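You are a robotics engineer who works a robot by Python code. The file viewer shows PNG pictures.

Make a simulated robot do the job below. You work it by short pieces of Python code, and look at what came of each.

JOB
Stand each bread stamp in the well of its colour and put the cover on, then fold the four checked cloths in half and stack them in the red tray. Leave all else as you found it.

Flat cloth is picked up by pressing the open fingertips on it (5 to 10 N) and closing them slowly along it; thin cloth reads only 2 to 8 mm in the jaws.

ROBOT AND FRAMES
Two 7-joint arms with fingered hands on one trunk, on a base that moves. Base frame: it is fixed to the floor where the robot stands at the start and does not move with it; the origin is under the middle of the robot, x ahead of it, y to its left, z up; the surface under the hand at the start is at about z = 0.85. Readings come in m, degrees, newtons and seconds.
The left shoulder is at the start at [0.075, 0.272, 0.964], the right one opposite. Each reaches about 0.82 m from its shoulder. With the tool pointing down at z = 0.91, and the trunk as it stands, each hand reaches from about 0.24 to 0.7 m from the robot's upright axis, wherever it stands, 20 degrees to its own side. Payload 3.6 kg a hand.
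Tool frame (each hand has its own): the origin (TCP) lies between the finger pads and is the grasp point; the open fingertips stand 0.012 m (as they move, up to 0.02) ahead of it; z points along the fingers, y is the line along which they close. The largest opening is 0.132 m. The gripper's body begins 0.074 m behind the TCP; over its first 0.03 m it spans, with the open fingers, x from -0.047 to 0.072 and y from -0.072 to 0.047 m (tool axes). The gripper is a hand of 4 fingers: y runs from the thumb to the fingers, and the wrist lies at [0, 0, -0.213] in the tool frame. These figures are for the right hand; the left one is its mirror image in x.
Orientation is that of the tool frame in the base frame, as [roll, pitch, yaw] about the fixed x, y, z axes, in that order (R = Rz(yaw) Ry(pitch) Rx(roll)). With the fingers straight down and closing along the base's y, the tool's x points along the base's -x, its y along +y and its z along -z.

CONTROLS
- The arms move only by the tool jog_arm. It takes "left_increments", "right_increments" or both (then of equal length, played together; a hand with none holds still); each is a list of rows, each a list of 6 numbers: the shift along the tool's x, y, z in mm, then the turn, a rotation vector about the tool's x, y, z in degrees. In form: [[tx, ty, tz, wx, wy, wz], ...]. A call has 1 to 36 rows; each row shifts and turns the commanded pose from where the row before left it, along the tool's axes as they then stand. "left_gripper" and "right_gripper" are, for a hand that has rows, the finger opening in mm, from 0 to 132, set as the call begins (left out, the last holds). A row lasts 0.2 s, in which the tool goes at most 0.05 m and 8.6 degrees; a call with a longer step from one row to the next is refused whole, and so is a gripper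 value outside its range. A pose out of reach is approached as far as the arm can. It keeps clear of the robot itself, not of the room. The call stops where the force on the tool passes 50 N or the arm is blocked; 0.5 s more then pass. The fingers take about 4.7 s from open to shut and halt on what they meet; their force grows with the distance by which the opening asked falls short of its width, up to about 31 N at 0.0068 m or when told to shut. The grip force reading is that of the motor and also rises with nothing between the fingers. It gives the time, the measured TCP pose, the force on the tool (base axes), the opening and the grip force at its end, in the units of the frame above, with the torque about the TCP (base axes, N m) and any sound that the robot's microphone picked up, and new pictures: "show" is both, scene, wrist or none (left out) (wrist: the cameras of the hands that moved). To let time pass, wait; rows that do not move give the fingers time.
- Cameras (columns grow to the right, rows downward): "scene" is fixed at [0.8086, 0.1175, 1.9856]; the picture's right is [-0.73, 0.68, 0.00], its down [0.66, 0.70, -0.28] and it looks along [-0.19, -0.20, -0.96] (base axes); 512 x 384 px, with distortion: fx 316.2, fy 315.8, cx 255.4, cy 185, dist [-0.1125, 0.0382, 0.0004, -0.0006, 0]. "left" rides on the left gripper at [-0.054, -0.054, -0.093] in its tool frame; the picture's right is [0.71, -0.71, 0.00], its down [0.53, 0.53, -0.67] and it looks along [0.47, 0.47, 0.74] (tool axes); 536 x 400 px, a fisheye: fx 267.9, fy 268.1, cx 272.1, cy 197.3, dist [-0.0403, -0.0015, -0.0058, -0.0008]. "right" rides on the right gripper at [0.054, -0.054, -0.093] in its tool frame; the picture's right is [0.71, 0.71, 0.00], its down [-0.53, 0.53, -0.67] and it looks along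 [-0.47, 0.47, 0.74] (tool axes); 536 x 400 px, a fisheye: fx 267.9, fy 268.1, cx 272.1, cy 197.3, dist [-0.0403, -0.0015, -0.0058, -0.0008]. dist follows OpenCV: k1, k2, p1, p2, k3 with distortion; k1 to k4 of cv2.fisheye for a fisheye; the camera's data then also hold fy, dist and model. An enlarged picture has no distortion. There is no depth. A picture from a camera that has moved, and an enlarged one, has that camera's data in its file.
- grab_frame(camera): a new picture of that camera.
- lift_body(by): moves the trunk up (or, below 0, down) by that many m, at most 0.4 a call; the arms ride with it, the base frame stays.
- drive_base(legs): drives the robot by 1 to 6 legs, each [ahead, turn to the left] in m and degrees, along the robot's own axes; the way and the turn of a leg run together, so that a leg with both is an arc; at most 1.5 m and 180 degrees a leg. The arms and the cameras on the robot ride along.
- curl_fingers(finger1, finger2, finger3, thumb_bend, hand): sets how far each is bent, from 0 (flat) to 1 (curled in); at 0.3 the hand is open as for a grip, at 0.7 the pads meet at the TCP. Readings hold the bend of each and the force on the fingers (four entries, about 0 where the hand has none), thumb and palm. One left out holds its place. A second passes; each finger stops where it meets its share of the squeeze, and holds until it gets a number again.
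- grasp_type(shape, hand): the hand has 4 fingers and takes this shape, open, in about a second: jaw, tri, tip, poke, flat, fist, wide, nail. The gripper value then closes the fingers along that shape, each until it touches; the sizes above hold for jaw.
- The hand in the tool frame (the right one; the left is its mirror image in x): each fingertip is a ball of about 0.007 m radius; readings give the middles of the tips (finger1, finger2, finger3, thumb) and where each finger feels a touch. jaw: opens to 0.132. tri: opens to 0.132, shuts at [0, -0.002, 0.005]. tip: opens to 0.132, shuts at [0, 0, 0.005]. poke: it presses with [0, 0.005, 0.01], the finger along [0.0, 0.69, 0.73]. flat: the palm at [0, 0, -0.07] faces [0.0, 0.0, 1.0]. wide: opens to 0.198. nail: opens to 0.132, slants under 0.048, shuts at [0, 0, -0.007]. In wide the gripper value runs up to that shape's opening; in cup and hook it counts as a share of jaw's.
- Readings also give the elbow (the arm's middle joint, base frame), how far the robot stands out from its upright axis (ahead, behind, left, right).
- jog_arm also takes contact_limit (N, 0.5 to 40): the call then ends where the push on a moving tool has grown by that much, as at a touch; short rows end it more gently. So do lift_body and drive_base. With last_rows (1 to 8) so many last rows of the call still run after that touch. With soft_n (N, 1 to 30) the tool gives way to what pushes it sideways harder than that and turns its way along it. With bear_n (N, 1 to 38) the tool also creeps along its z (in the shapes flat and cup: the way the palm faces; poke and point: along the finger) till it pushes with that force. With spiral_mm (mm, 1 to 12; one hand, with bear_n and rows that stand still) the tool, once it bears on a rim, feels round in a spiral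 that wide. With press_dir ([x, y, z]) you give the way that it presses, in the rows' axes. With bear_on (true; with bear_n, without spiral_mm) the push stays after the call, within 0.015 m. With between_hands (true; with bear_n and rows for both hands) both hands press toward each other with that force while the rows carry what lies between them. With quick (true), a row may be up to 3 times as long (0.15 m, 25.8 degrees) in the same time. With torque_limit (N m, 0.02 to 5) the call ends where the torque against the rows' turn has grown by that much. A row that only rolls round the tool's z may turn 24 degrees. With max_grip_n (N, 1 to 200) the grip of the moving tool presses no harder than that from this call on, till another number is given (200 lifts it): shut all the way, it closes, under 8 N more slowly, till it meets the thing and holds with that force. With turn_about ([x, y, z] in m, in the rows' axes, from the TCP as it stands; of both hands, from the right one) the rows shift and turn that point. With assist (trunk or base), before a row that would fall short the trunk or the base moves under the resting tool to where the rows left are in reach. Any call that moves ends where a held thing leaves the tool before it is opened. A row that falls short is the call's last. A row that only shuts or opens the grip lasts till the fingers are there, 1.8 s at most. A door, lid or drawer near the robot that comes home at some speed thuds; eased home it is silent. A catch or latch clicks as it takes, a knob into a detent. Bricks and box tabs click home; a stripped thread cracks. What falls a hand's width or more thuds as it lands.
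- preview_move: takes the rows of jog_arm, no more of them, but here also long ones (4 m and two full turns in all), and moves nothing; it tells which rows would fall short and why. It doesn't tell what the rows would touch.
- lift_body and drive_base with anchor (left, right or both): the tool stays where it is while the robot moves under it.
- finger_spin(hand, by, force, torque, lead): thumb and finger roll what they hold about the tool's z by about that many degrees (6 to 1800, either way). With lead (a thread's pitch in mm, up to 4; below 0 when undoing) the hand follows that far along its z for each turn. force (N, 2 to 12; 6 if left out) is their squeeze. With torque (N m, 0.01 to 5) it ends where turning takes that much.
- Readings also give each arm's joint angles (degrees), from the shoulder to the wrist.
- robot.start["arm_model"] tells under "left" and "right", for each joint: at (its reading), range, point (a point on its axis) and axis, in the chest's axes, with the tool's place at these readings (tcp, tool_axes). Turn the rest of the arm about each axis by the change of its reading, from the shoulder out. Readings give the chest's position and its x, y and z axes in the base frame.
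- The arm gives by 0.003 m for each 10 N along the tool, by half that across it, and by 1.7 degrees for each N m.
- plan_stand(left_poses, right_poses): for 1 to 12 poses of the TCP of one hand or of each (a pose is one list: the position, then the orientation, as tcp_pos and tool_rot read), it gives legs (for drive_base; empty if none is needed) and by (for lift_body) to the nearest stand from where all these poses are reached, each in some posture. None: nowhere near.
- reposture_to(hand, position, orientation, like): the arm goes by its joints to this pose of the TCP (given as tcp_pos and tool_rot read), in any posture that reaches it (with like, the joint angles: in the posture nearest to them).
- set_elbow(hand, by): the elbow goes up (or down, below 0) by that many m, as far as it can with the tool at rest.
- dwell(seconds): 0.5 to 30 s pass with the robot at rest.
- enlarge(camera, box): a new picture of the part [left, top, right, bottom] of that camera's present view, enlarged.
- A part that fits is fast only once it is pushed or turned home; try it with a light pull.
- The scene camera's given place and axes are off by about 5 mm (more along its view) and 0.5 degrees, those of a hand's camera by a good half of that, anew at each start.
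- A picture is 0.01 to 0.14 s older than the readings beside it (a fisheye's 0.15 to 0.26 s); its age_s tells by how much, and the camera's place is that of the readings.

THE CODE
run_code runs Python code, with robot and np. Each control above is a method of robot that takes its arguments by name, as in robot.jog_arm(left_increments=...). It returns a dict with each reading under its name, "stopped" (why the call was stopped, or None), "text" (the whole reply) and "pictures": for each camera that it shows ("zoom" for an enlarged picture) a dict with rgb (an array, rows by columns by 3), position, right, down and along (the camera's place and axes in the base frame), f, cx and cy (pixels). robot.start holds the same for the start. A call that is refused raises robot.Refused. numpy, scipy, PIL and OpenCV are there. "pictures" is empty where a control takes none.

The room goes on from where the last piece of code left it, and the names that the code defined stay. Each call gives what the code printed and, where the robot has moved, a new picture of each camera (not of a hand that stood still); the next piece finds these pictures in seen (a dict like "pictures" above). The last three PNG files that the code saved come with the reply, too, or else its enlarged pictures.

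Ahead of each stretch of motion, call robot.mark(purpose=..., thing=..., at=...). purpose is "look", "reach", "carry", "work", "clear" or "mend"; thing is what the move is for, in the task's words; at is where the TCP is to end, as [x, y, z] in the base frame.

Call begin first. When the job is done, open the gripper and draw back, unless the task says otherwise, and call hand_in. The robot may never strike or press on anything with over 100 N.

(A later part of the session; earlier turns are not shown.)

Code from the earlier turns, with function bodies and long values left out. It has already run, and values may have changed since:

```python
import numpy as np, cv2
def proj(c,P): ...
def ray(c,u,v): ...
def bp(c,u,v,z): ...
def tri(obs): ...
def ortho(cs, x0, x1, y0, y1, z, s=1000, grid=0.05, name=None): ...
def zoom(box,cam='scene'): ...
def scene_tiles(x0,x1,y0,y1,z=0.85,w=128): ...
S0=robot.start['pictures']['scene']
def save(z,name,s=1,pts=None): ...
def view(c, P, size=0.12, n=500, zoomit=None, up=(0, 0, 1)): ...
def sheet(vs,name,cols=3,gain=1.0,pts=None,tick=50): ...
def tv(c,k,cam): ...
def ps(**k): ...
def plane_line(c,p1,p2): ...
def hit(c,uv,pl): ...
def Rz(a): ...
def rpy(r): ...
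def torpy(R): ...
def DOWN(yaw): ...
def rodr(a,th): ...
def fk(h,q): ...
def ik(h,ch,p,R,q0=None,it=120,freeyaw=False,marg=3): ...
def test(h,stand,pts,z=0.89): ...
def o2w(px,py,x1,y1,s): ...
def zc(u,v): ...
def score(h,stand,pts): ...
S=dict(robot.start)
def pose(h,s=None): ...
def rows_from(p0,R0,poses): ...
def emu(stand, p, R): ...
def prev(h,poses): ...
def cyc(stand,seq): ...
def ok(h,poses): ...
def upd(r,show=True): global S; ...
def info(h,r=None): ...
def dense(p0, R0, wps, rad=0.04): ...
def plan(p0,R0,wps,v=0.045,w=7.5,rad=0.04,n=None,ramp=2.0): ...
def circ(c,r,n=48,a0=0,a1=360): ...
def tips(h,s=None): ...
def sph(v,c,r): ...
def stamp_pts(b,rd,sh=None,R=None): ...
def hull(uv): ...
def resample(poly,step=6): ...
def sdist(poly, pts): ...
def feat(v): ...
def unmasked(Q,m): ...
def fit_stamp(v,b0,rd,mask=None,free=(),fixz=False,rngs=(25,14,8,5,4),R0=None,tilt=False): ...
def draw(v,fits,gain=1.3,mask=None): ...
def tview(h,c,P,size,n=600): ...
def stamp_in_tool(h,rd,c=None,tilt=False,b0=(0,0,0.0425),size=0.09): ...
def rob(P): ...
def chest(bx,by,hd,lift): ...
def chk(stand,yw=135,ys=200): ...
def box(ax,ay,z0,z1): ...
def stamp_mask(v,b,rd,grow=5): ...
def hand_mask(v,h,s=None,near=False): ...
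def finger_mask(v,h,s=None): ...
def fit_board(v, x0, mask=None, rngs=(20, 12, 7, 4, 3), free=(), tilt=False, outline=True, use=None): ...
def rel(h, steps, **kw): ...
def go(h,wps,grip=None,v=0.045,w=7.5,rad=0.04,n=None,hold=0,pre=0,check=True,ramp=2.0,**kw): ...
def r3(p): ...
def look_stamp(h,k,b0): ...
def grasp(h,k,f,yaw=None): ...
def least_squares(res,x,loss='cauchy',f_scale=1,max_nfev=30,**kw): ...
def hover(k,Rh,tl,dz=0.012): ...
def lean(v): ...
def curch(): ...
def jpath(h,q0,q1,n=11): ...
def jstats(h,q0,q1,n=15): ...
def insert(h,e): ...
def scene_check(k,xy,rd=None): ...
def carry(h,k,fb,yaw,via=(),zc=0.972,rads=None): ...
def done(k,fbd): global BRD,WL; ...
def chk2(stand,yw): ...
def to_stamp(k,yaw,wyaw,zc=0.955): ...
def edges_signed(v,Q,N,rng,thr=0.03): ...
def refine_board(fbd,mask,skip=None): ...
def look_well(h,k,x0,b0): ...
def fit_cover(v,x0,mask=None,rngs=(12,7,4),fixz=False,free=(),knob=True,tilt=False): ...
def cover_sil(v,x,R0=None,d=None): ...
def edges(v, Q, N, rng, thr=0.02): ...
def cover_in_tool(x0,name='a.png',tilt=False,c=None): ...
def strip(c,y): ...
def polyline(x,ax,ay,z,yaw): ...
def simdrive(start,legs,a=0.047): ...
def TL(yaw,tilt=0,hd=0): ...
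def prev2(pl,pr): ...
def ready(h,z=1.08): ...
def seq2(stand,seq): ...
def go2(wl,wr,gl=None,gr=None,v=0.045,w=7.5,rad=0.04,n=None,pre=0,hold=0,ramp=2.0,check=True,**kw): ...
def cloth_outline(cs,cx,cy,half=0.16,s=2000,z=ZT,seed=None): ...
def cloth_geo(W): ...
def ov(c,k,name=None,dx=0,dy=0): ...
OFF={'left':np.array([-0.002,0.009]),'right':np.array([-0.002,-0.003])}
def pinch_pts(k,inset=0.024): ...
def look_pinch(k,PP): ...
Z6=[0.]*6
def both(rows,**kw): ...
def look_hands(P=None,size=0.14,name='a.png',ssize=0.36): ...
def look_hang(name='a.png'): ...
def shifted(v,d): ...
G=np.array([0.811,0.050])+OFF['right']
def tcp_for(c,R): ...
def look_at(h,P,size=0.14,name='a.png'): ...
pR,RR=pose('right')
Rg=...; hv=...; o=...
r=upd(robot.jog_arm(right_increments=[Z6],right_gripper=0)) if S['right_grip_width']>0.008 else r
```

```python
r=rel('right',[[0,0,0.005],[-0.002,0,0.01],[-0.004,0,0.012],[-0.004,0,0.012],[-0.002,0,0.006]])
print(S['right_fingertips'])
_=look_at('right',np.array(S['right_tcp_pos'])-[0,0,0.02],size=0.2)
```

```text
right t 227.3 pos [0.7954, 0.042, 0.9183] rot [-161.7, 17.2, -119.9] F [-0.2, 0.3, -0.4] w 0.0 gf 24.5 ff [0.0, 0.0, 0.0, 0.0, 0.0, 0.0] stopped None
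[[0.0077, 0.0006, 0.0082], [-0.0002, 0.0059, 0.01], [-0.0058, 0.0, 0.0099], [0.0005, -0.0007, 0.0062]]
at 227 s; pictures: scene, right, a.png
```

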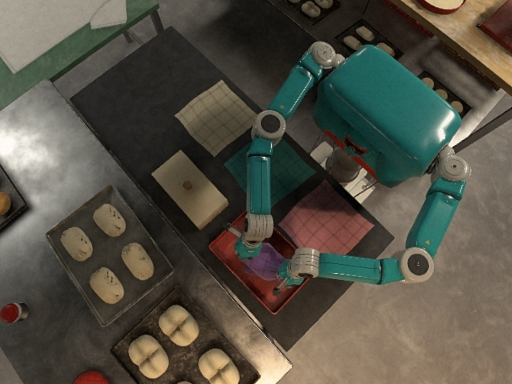

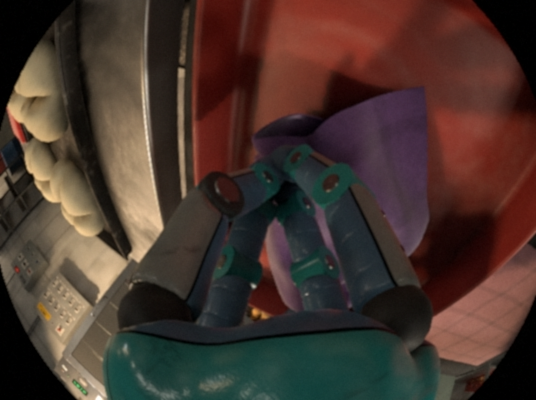

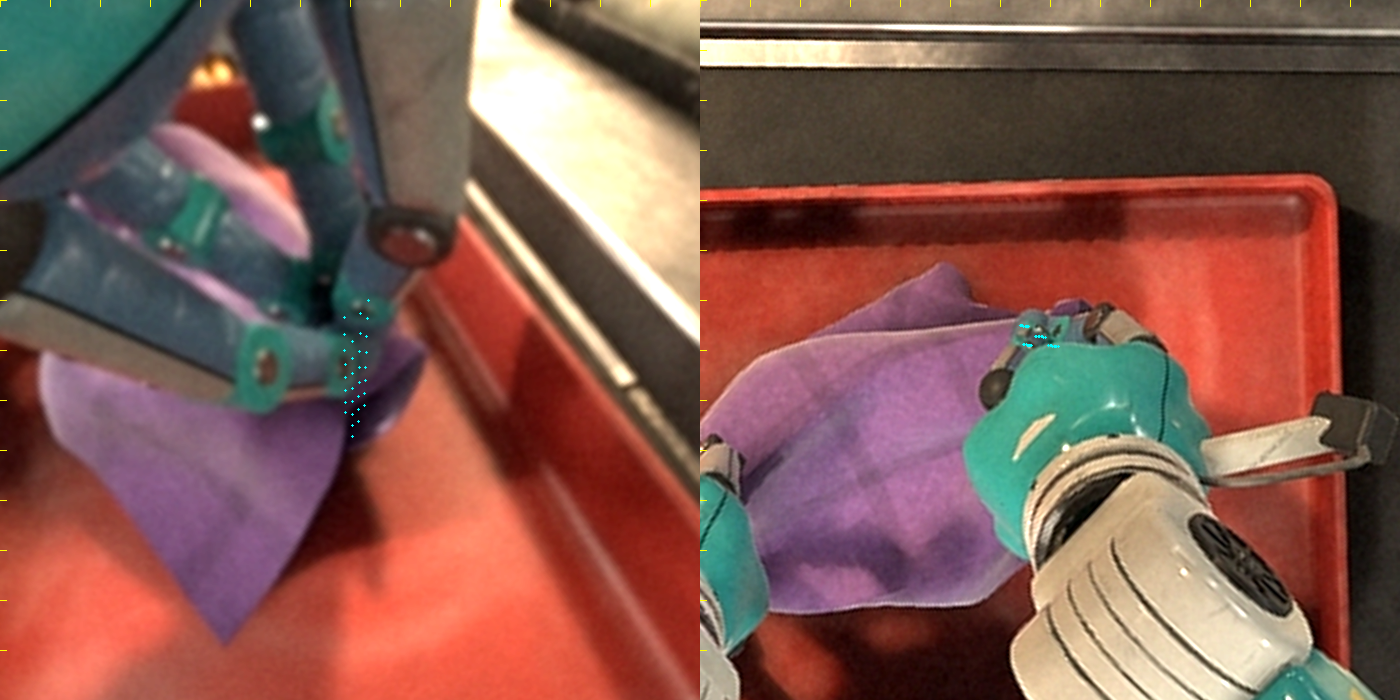

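```python
robot.mark(purpose='work',thing='purple checked cloth',at=[0.81,0.19,1.02])
pL,RL=pose('left'); pR,RR=pose('right')
go2([([0.76,0.195,0.99],TL(227,24)),([0.805,0.192,1.02],TL(227,32))],[([0.785,0.025,0.99],TL(227,28,5)),([0.808,0.004,1.02],TL(227,34))],v=0.02,rad=0.04)
HV=look_hang()
```

```text
left t 229.6 pos [0.8054, 0.1921, 1.0196] rot [-155.5, 20.7, -128.5] F [-0.1, -2.5, -0.3] w 0.0 gf 25.0 ff [0.1, 0.1, 0.0, 0.0, 0.1, 0.0] stopped None
right t 229.6 pos [0.8075, 0.0039, 1.0202] rot [-153.7, 22.3, -127.8] F [-0.1, 2.1, -0.3] w 0.0 gf 25.1 ff [0.1, 0.1, 0.1, 0.1, 0.1, 0.0] stopped None
at 231 s; pictures: scene, right, left, a.png
```

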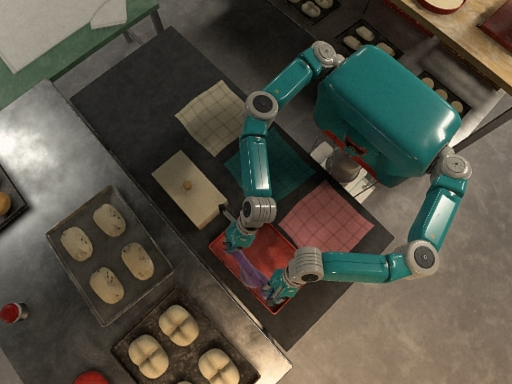

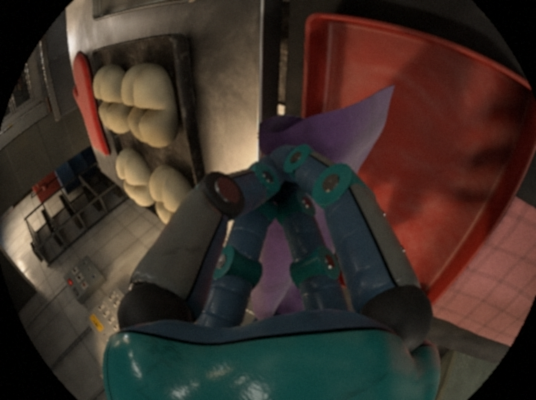

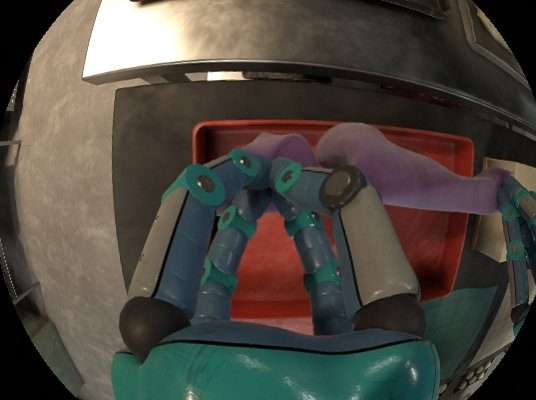

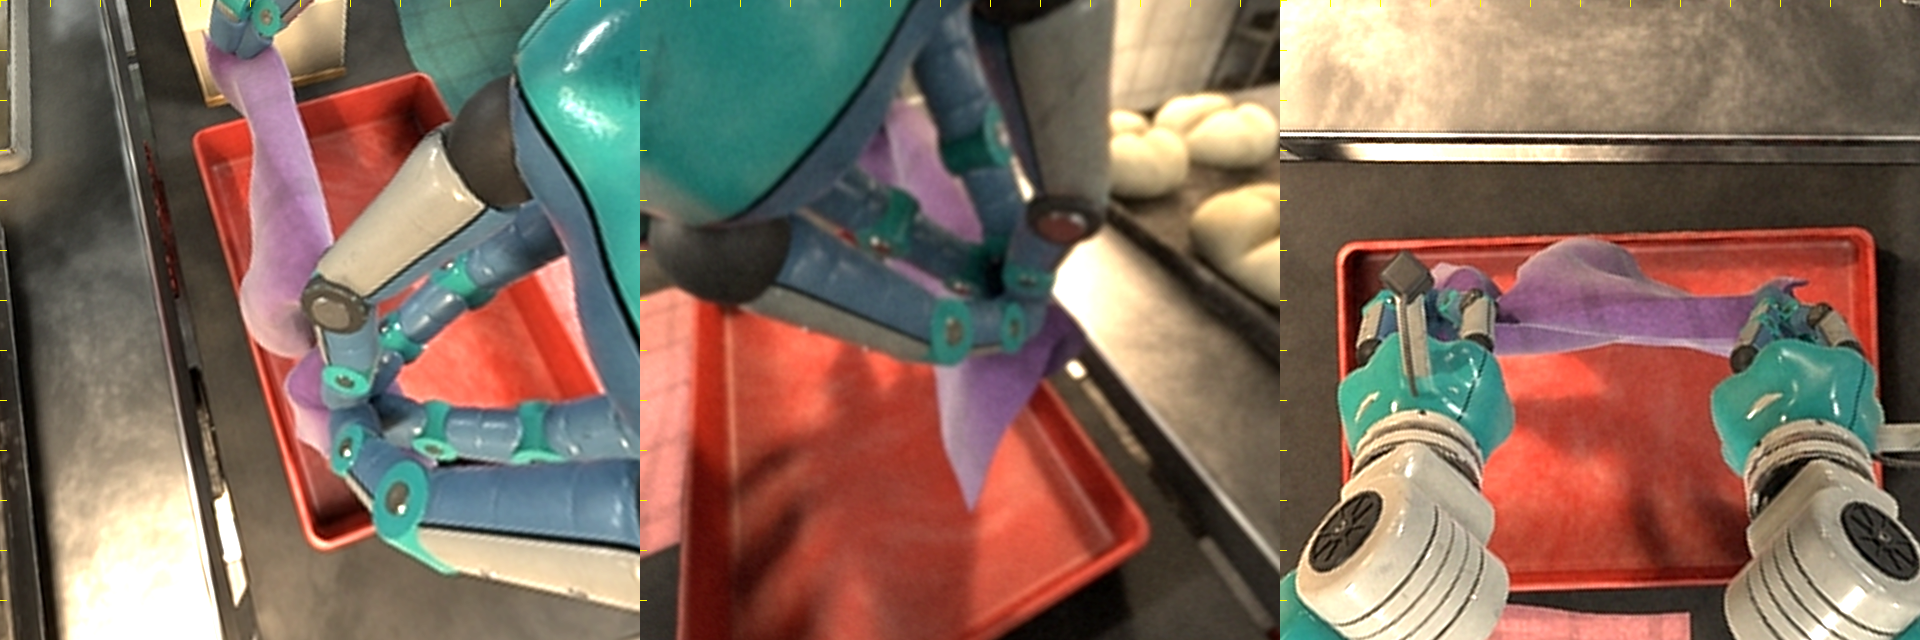

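```python
cL=seen['left']; cR_=seen['right']
def enh(v,s=2.0):
    g=cv2.createCLAHE(2.5,(4,4)); lab=cv2.cvtColor(v['rgb'],cv2.COLOR_RGB2LAB); lab[...,0]=g.apply(cv2.GaussianBlur(lab[...,0],(0,0),s)); return {**v,'rgb':cv2.cvtColor(lab,cv2.COLOR_LAB2RGB)}
v1=view(S0,[0.82,0.095,0.98],0.26,900,'scene',up=(1,0,0)); v2=view(cL,[0.82,0.10,0.97],0.24,900,'left',up=(1,0,0))
sheet([enh(v1),enh(v2)],'a.png',cols=2,gain=1.3)
v3=view(cR_,[0.82,0.04,0.96],0.24,900,'right'); sheet([enh(v3)],'b.png',cols=1,gain=1.3)
```

```text
at 231 s; pictures: a.png, b.png
```

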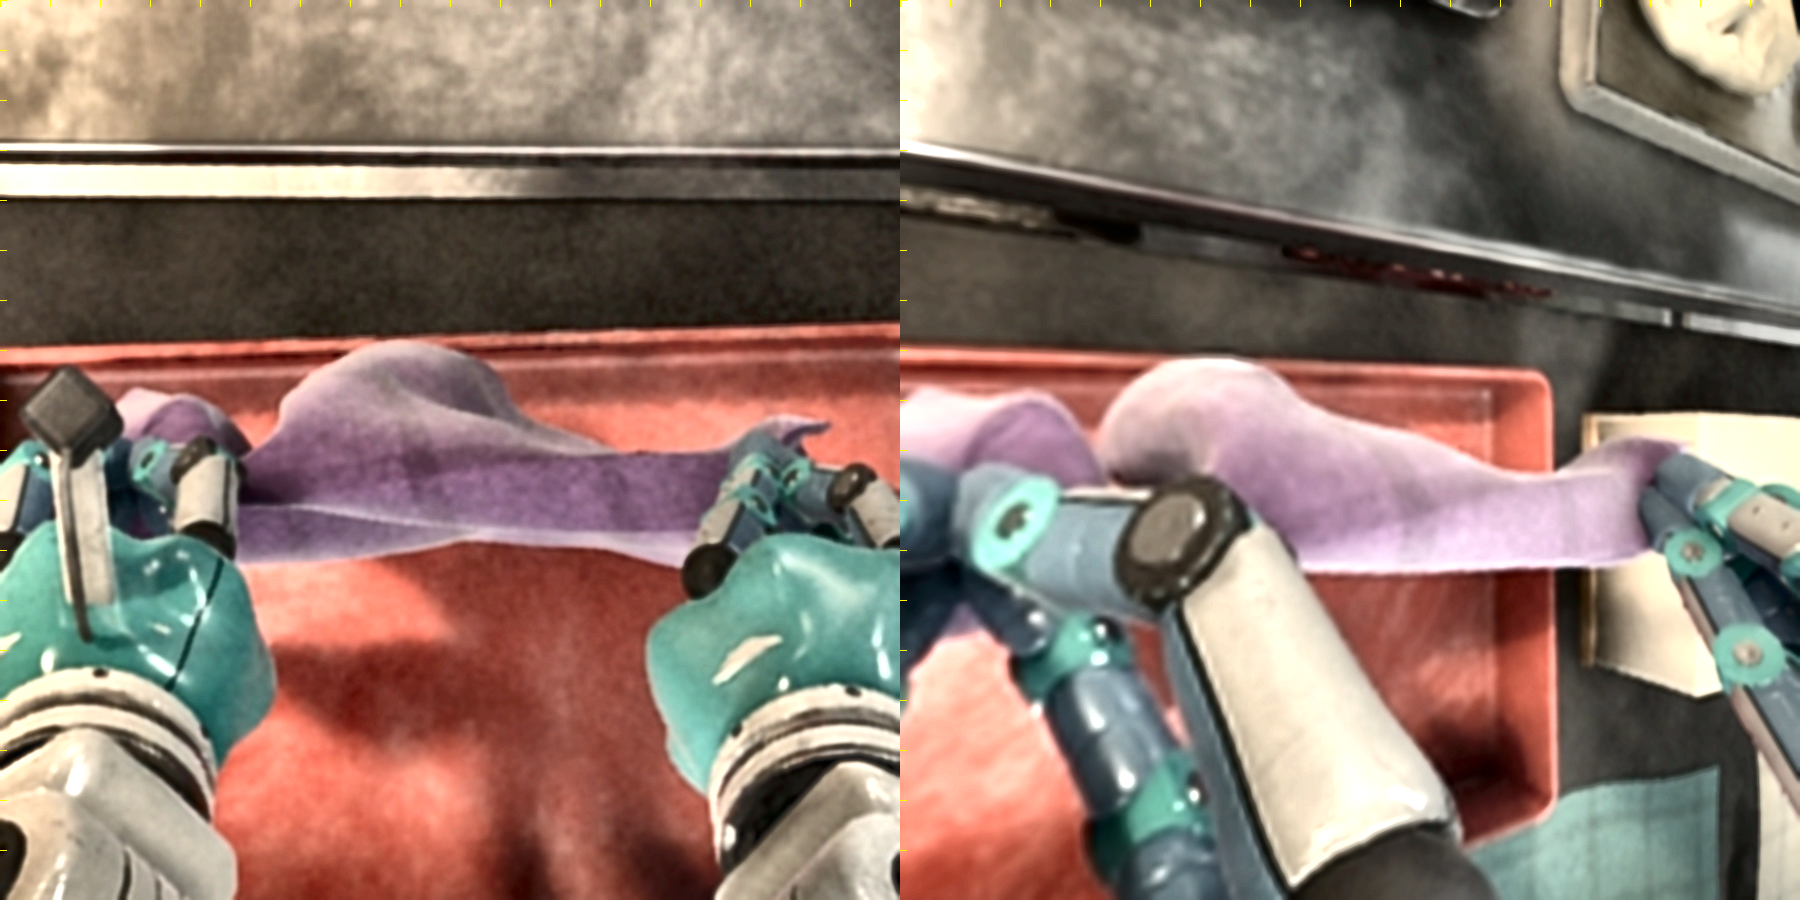

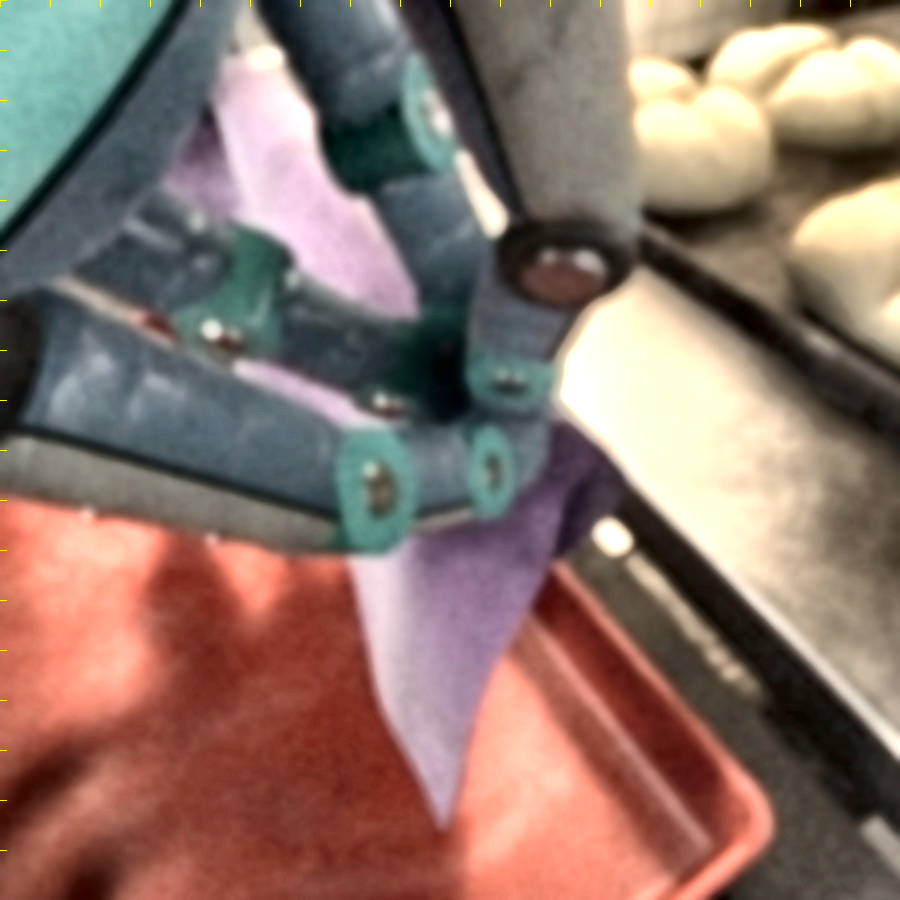

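```python
def lay_wps(yl,yr,zf,xe=0.716,x0=0.828):
    W=[(x0,zf+0.135,37),(x0-0.01,zf+0.10,34),(x0-0.055,zf+0.06,24),(xe,zf+0.02,12)]
    out={}
    for h,y in (('left',yl),('right',yr)):
        out[h]=[([x-(y-0.091)*0.03,y,z],TL(226.5,t)) for x,z,t in W]
    return out
W=lay_wps(0.187,0.004,0.856)
robot.mark(purpose='carry',thing='purple checked cloth',at=r3(W['left'][-1][0]))
go2(W['left'],W['right'],v=0.018,w=5,rad=0.025)
def look_tray(name='a.png',z=0.865):
    v=view(S0,[0.755,0.09,z],0.33,1000,'scene',up=(1,0,0)); sheet([enh(v,1.5)],name,cols=1,gain=1.2); return v
VT=look_tray()
```

```text
left t 234.0 pos [0.7137, 0.1877, 0.8776] rot [-171.0, 8.6, -132.7] F [0.6, -0.5, 3.6] w 0.0 gf 25.6 ff [0.0, 0.1, 0.0, 0.0, 0.1, 0.0] stopped None
right t 234.0 pos [0.7184, 0.0047, 0.8752] rot [-171.3, 8.4, -132.7] F [-0.2, 0.0, 0.9] w 0.0 gf 25.2 ff [0.0, 0.0, 0.0, 0.1, 0.0, 0.0] stopped None
at 234 s; pictures: scene, right, left, a.png
```

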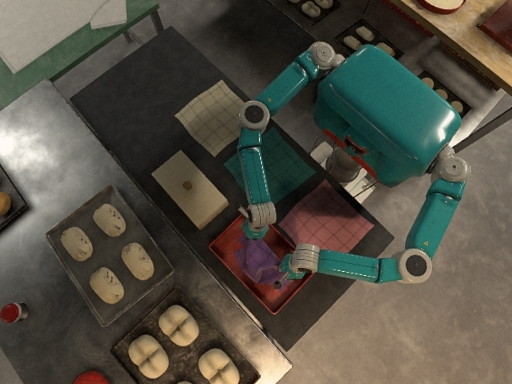

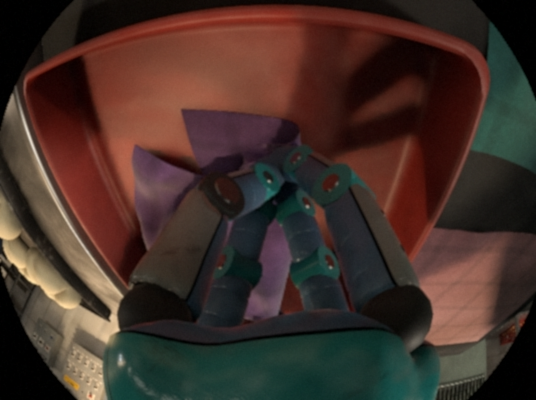

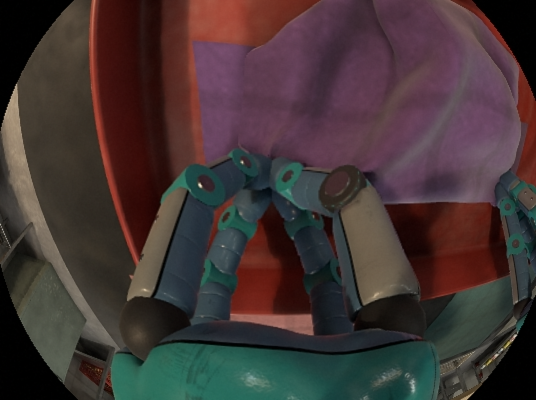

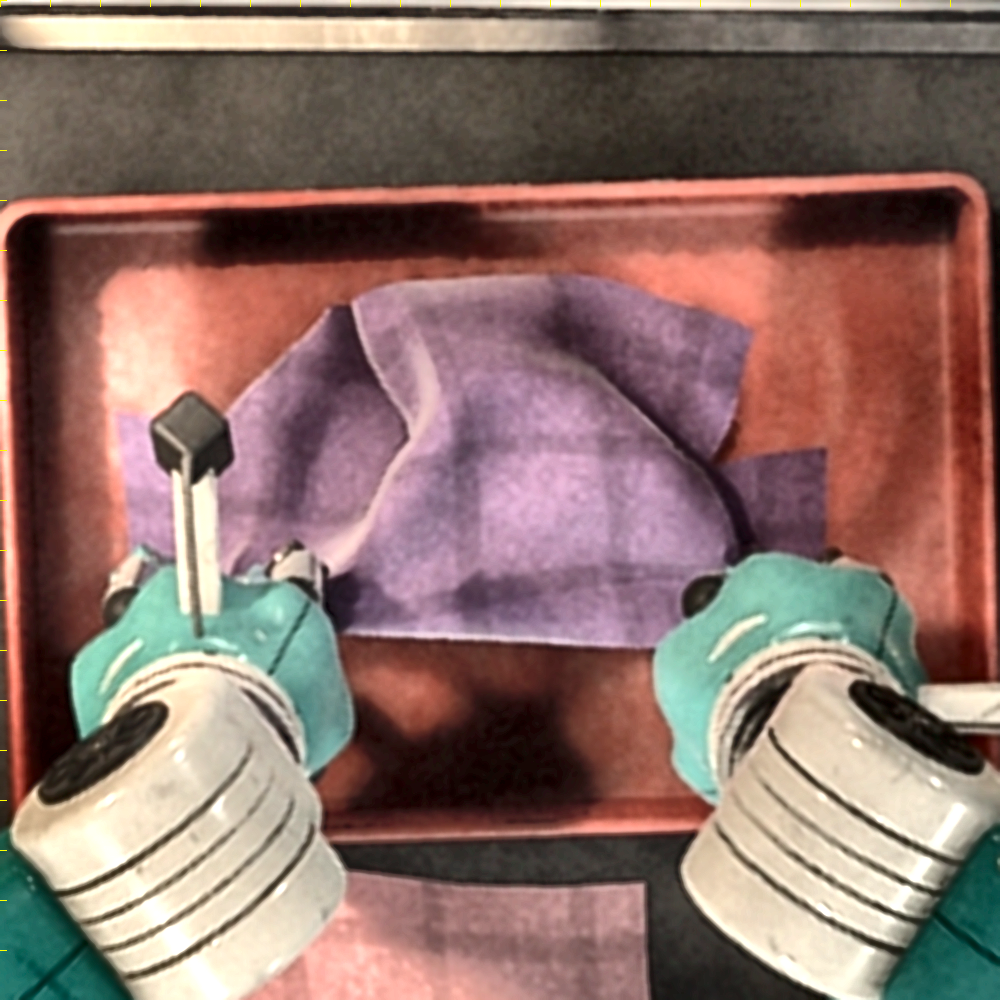

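```python
import inspect
info('left');info('right')
look_tray()
```

```text
left t 234.0 pos [0.7137, 0.1877, 0.8776] rot [-171.0, 8.6, -132.7] F [0.6, -0.5, 3.6] w 0.0 gf 25.6 ff [0.0, 0.1, 0.0, 0.0, 0.1, 0.0] stopped None
right t 234.0 pos [0.7184, 0.0047, 0.8752] rot [-171.3, 8.4, -132.7] F [-0.2, 0.0, 0.9] w 0.0 gf 25.2 ff [0.0, 0.0, 0.0, 0.1, 0.0, 0.0] stopped None
at 234 s; pictures: a.png
```

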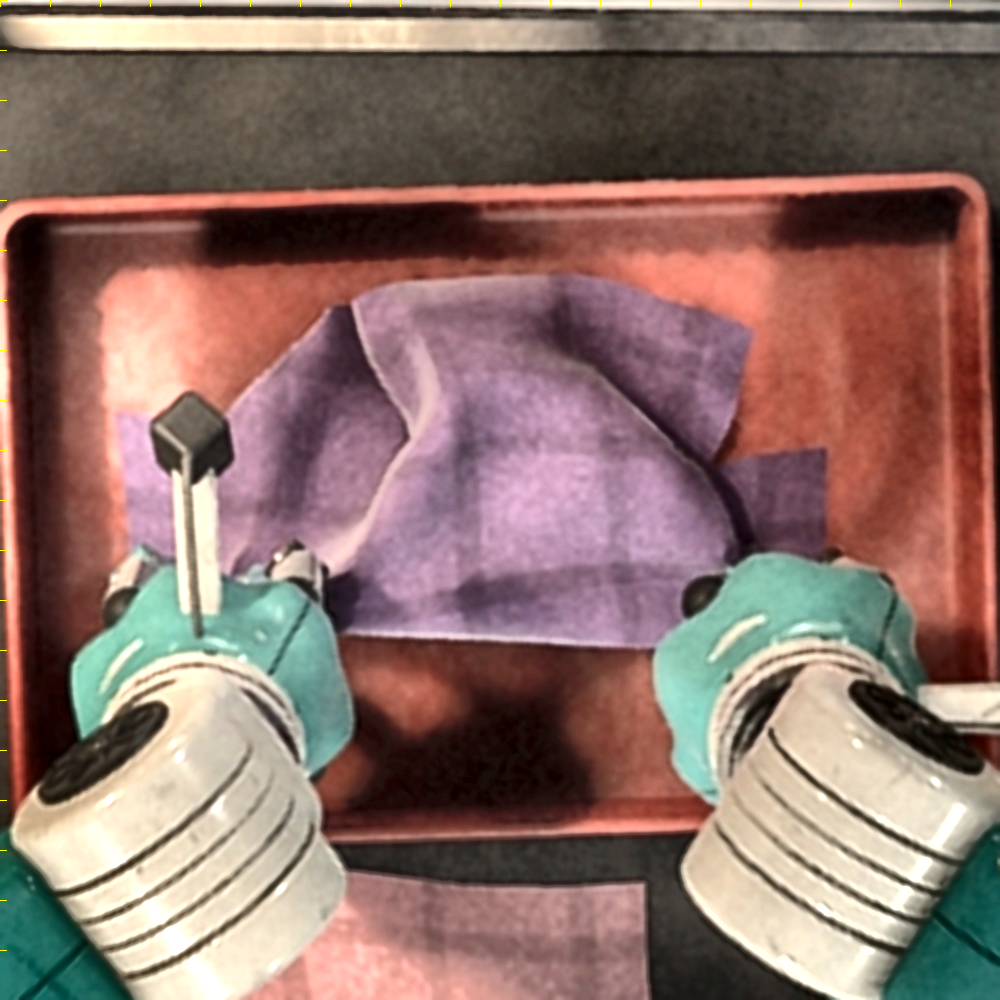

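```python
cl=robot.grab_frame(camera='left')['pictures']['left']; cr=robot.grab_frame(camera='right')['pictures']['right']
from PIL import Image
def big(c,s=2): return cv2.resize(c['rgb'],None,fx=s,fy=s,interpolation=cv2.INTER_CUBIC)
Image.fromarray(big(cl)).save('a.png'); Image.fromarray(big(cr)).save('b.png')
cs=robot.grab_frame(camera='scene')['pictures']['scene']; Image.fromarray(big(cs)).save('c.png')
```

```text
at 234 s; pictures: a.png, b.png, c.png
```

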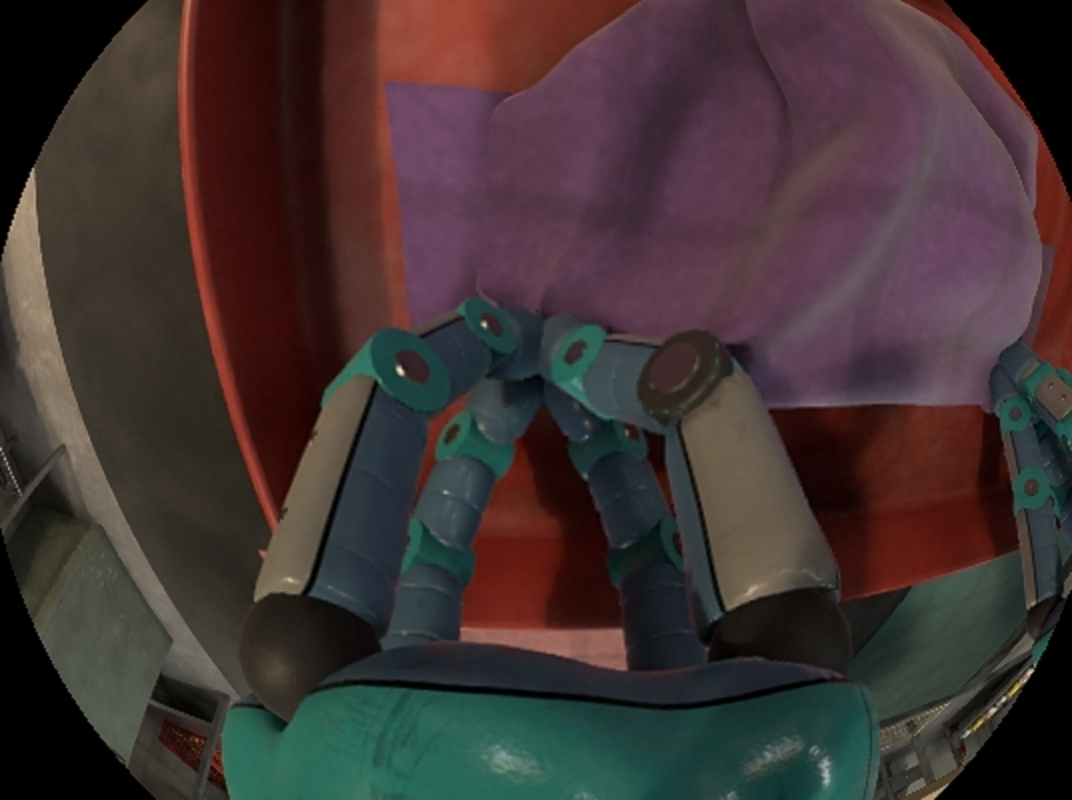

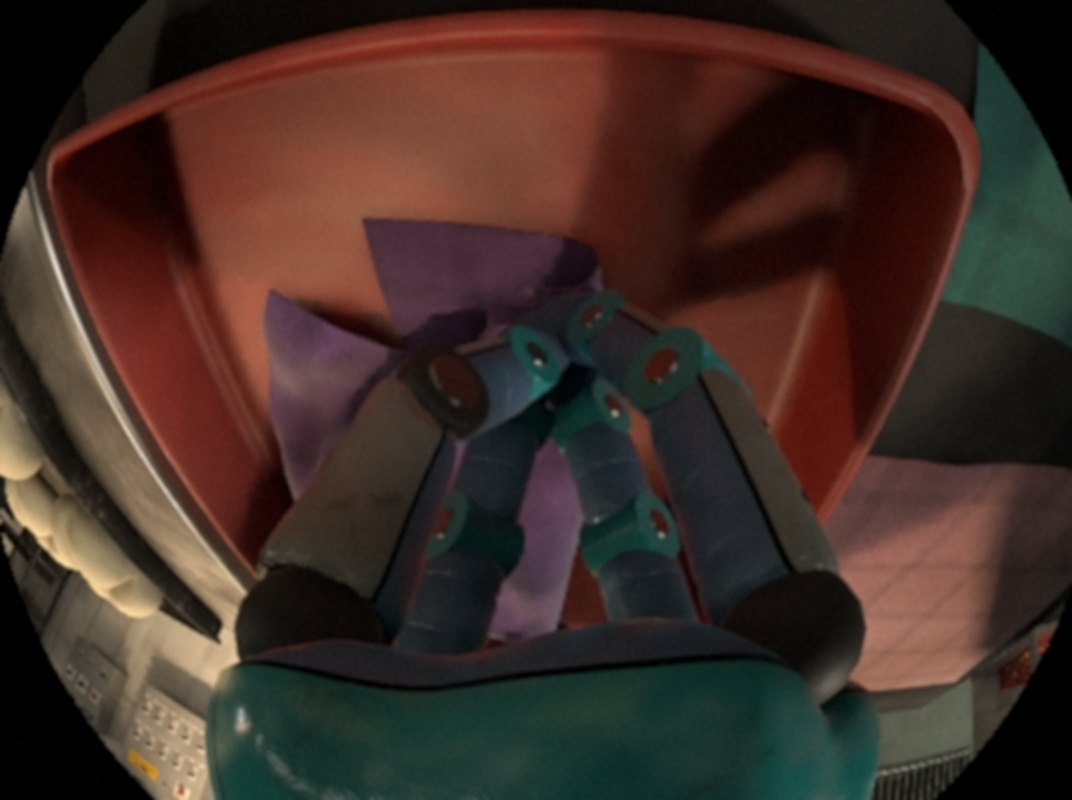

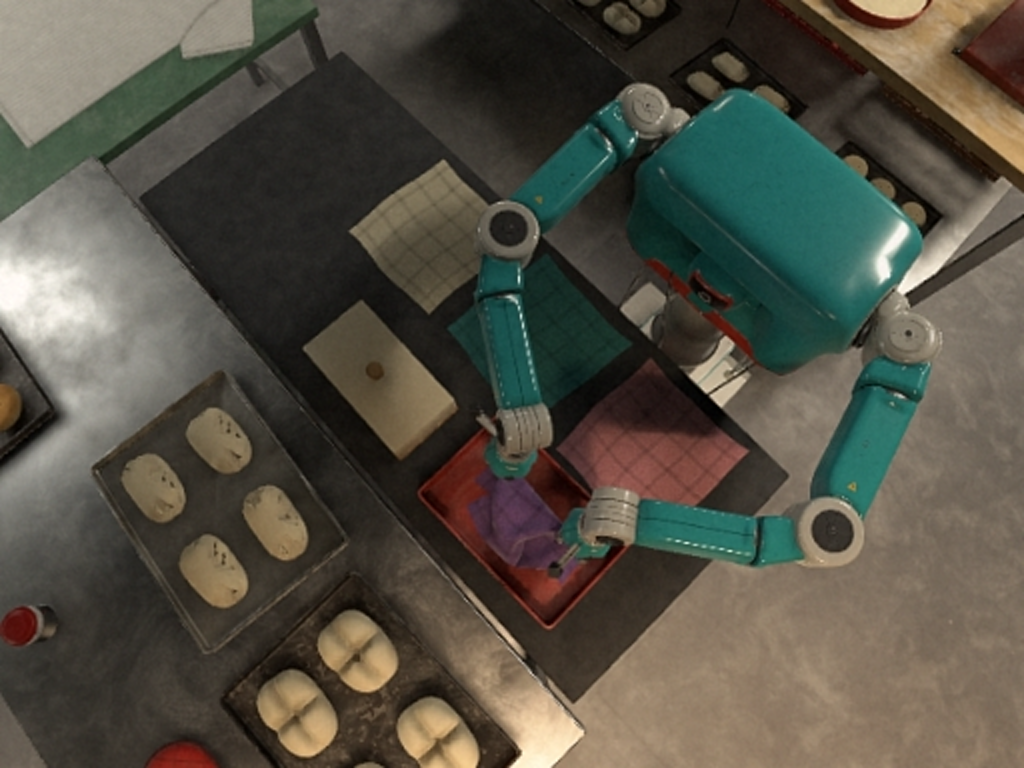

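```python
pl,Rl=pose('left'); pr,Rr=pose('right')
el=pl+[0.0,0.012,0.075]; er=pr+[0.0,-0.012,0.075]
robot.mark(purpose='clear',thing='purple checked cloth',at=[float(x) for x in el])
r=go2([(pl+[0,0,0.03],Rl),(el,Rl)],[(pr+[0,0,0.03],Rr),(er,Rr)],gl=36,gr=36,v=0.014,pre=5,hold=2)
VT=look_tray()
cl=robot.grab_frame(camera='left')['pictures']['left']; cr=robot.grab_frame(camera='right')['pictures']['right']
sheet([view(cl,[0.76,0.13,0.865],0.26,700,'left',up=(0,0,1)),view(cr,[0.76,0.05,0.865],0.26,700,'right',up=(0,0,1))],'b.png',cols=2,gain=1.8)
```

```text
left t 238.2 pos [0.7141, 0.1999, 0.951] rot [-171.2, 8.5, -132.7] F [0.1, -0.3, -0.3] w 0.0359 gf 0.0 ff [0.1, 0.1, 0.1, 0.0, 0.0, 0.1] stopped None
right t 238.2 pos [0.7185, -0.0085, 0.9502] rot [-171.3, 8.4, -132.8] F [-0.5, 0.2, -0.4] w 0.0367 gf 0.0 ff [0.0, 0.0, 0.0, 0.1, 0.0, 0.0] stopped None
at 238 s; pictures: scene, right, left, a.png, b.png
```

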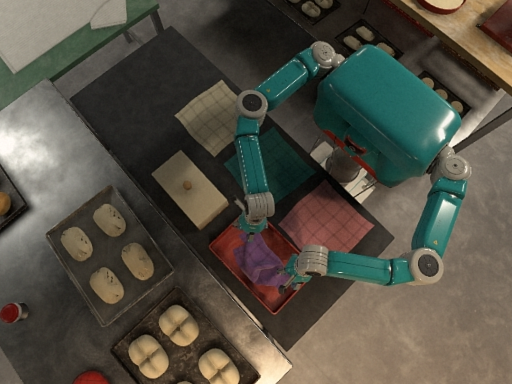

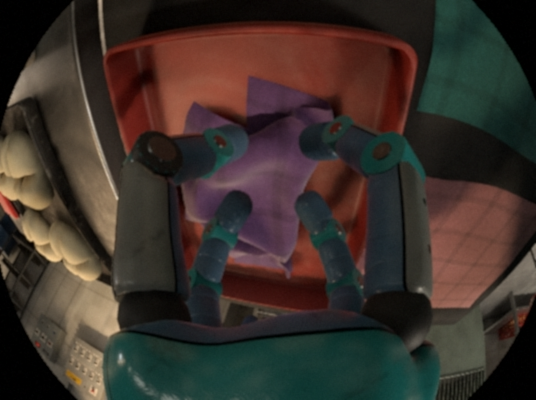

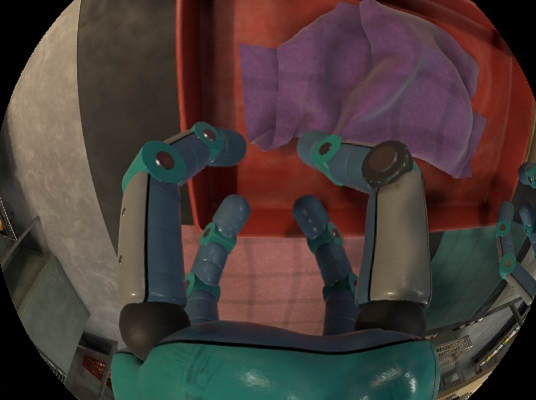

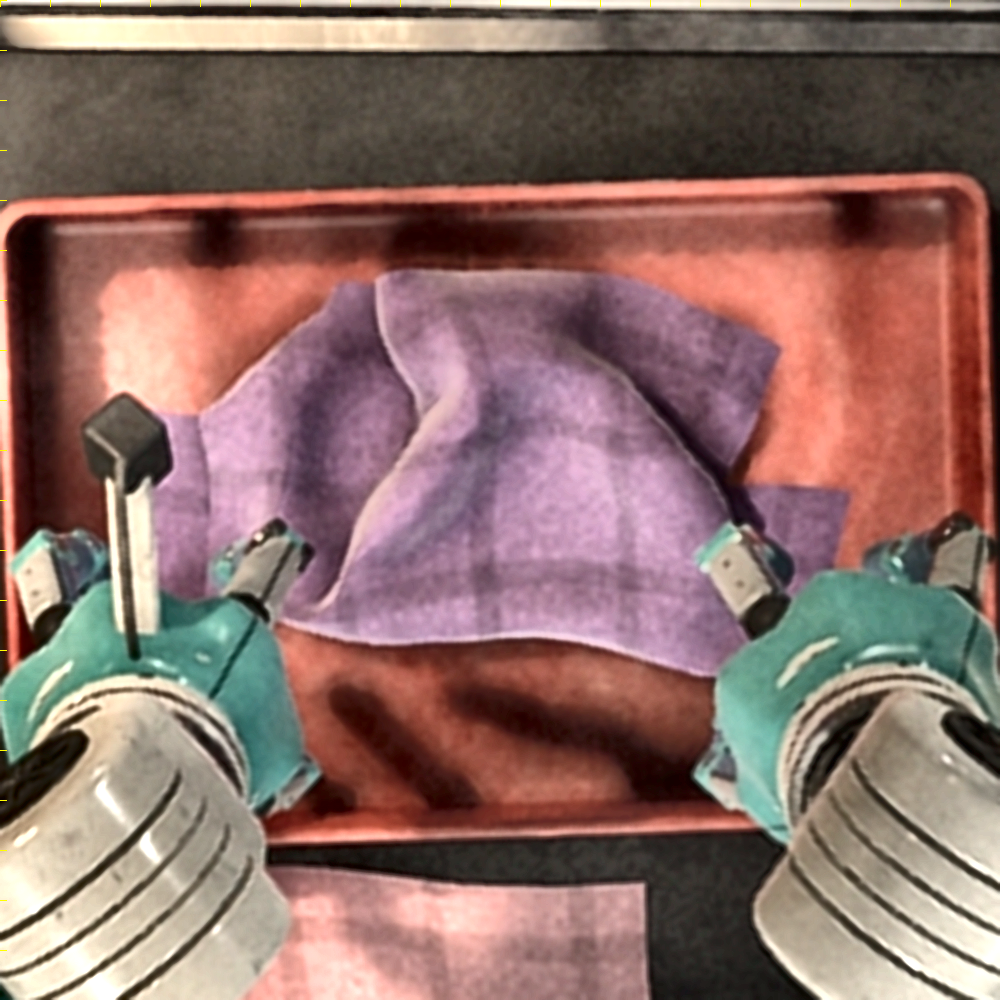

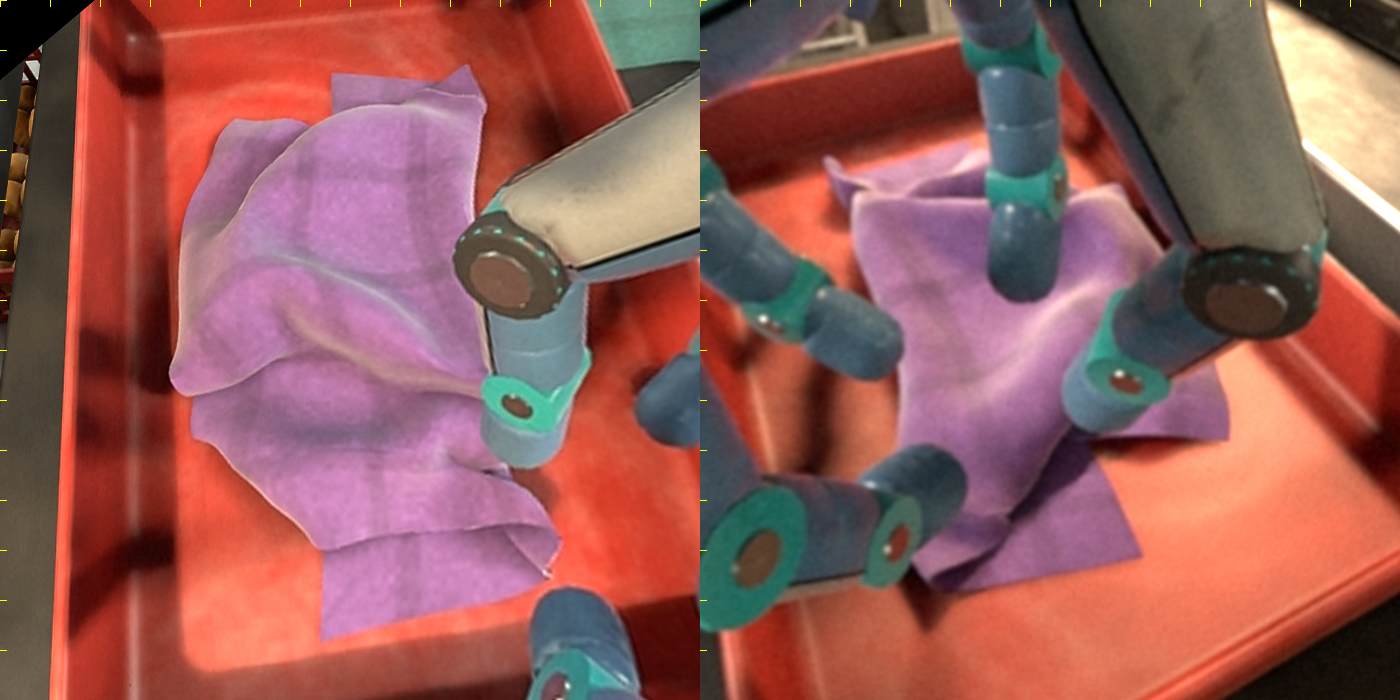

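```python
VL=view(cl,[0.765,0.165,0.862],0.17,900,'left',up=(1,0,0))
VR=view(cr,[0.765,0.01,0.862],0.17,900,'right',up=(1,0,0))
VS1=view(S0,[0.775,0.165,0.862],0.15,750,'scene',up=(1,0,0)); VS2=view(S0,[0.775,0.02,0.862],0.15,750,'scene',up=(1,0,0))
sheet([enh(VL,1.0)],'a.png',cols=1,gain=1.3); sheet([enh(VR,1.5)],'b.png',cols=1,gain=1.3); sheet([enh(VS1,2),enh(VS2,2)],'c.png',cols=2,gain=1.3)
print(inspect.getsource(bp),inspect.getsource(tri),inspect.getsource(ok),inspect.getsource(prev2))
print(tips('left')-pose('left')[0])
```

```text
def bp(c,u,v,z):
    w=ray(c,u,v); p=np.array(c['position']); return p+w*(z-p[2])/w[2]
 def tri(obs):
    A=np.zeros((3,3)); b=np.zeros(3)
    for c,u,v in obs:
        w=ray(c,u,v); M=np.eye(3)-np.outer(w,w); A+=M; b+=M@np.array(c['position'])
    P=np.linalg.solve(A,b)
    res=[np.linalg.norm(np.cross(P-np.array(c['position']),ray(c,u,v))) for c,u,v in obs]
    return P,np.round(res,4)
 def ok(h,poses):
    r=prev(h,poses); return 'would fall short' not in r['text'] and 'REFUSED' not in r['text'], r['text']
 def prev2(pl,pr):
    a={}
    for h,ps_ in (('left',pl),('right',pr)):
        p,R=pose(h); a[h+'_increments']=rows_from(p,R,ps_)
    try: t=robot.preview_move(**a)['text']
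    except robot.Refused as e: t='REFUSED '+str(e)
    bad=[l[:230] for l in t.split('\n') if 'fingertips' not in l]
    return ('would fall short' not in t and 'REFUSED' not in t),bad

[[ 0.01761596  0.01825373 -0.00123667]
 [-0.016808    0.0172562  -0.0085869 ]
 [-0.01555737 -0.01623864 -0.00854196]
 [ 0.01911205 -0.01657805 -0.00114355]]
at 238 s; pictures: a.png, b.png, c.png
```

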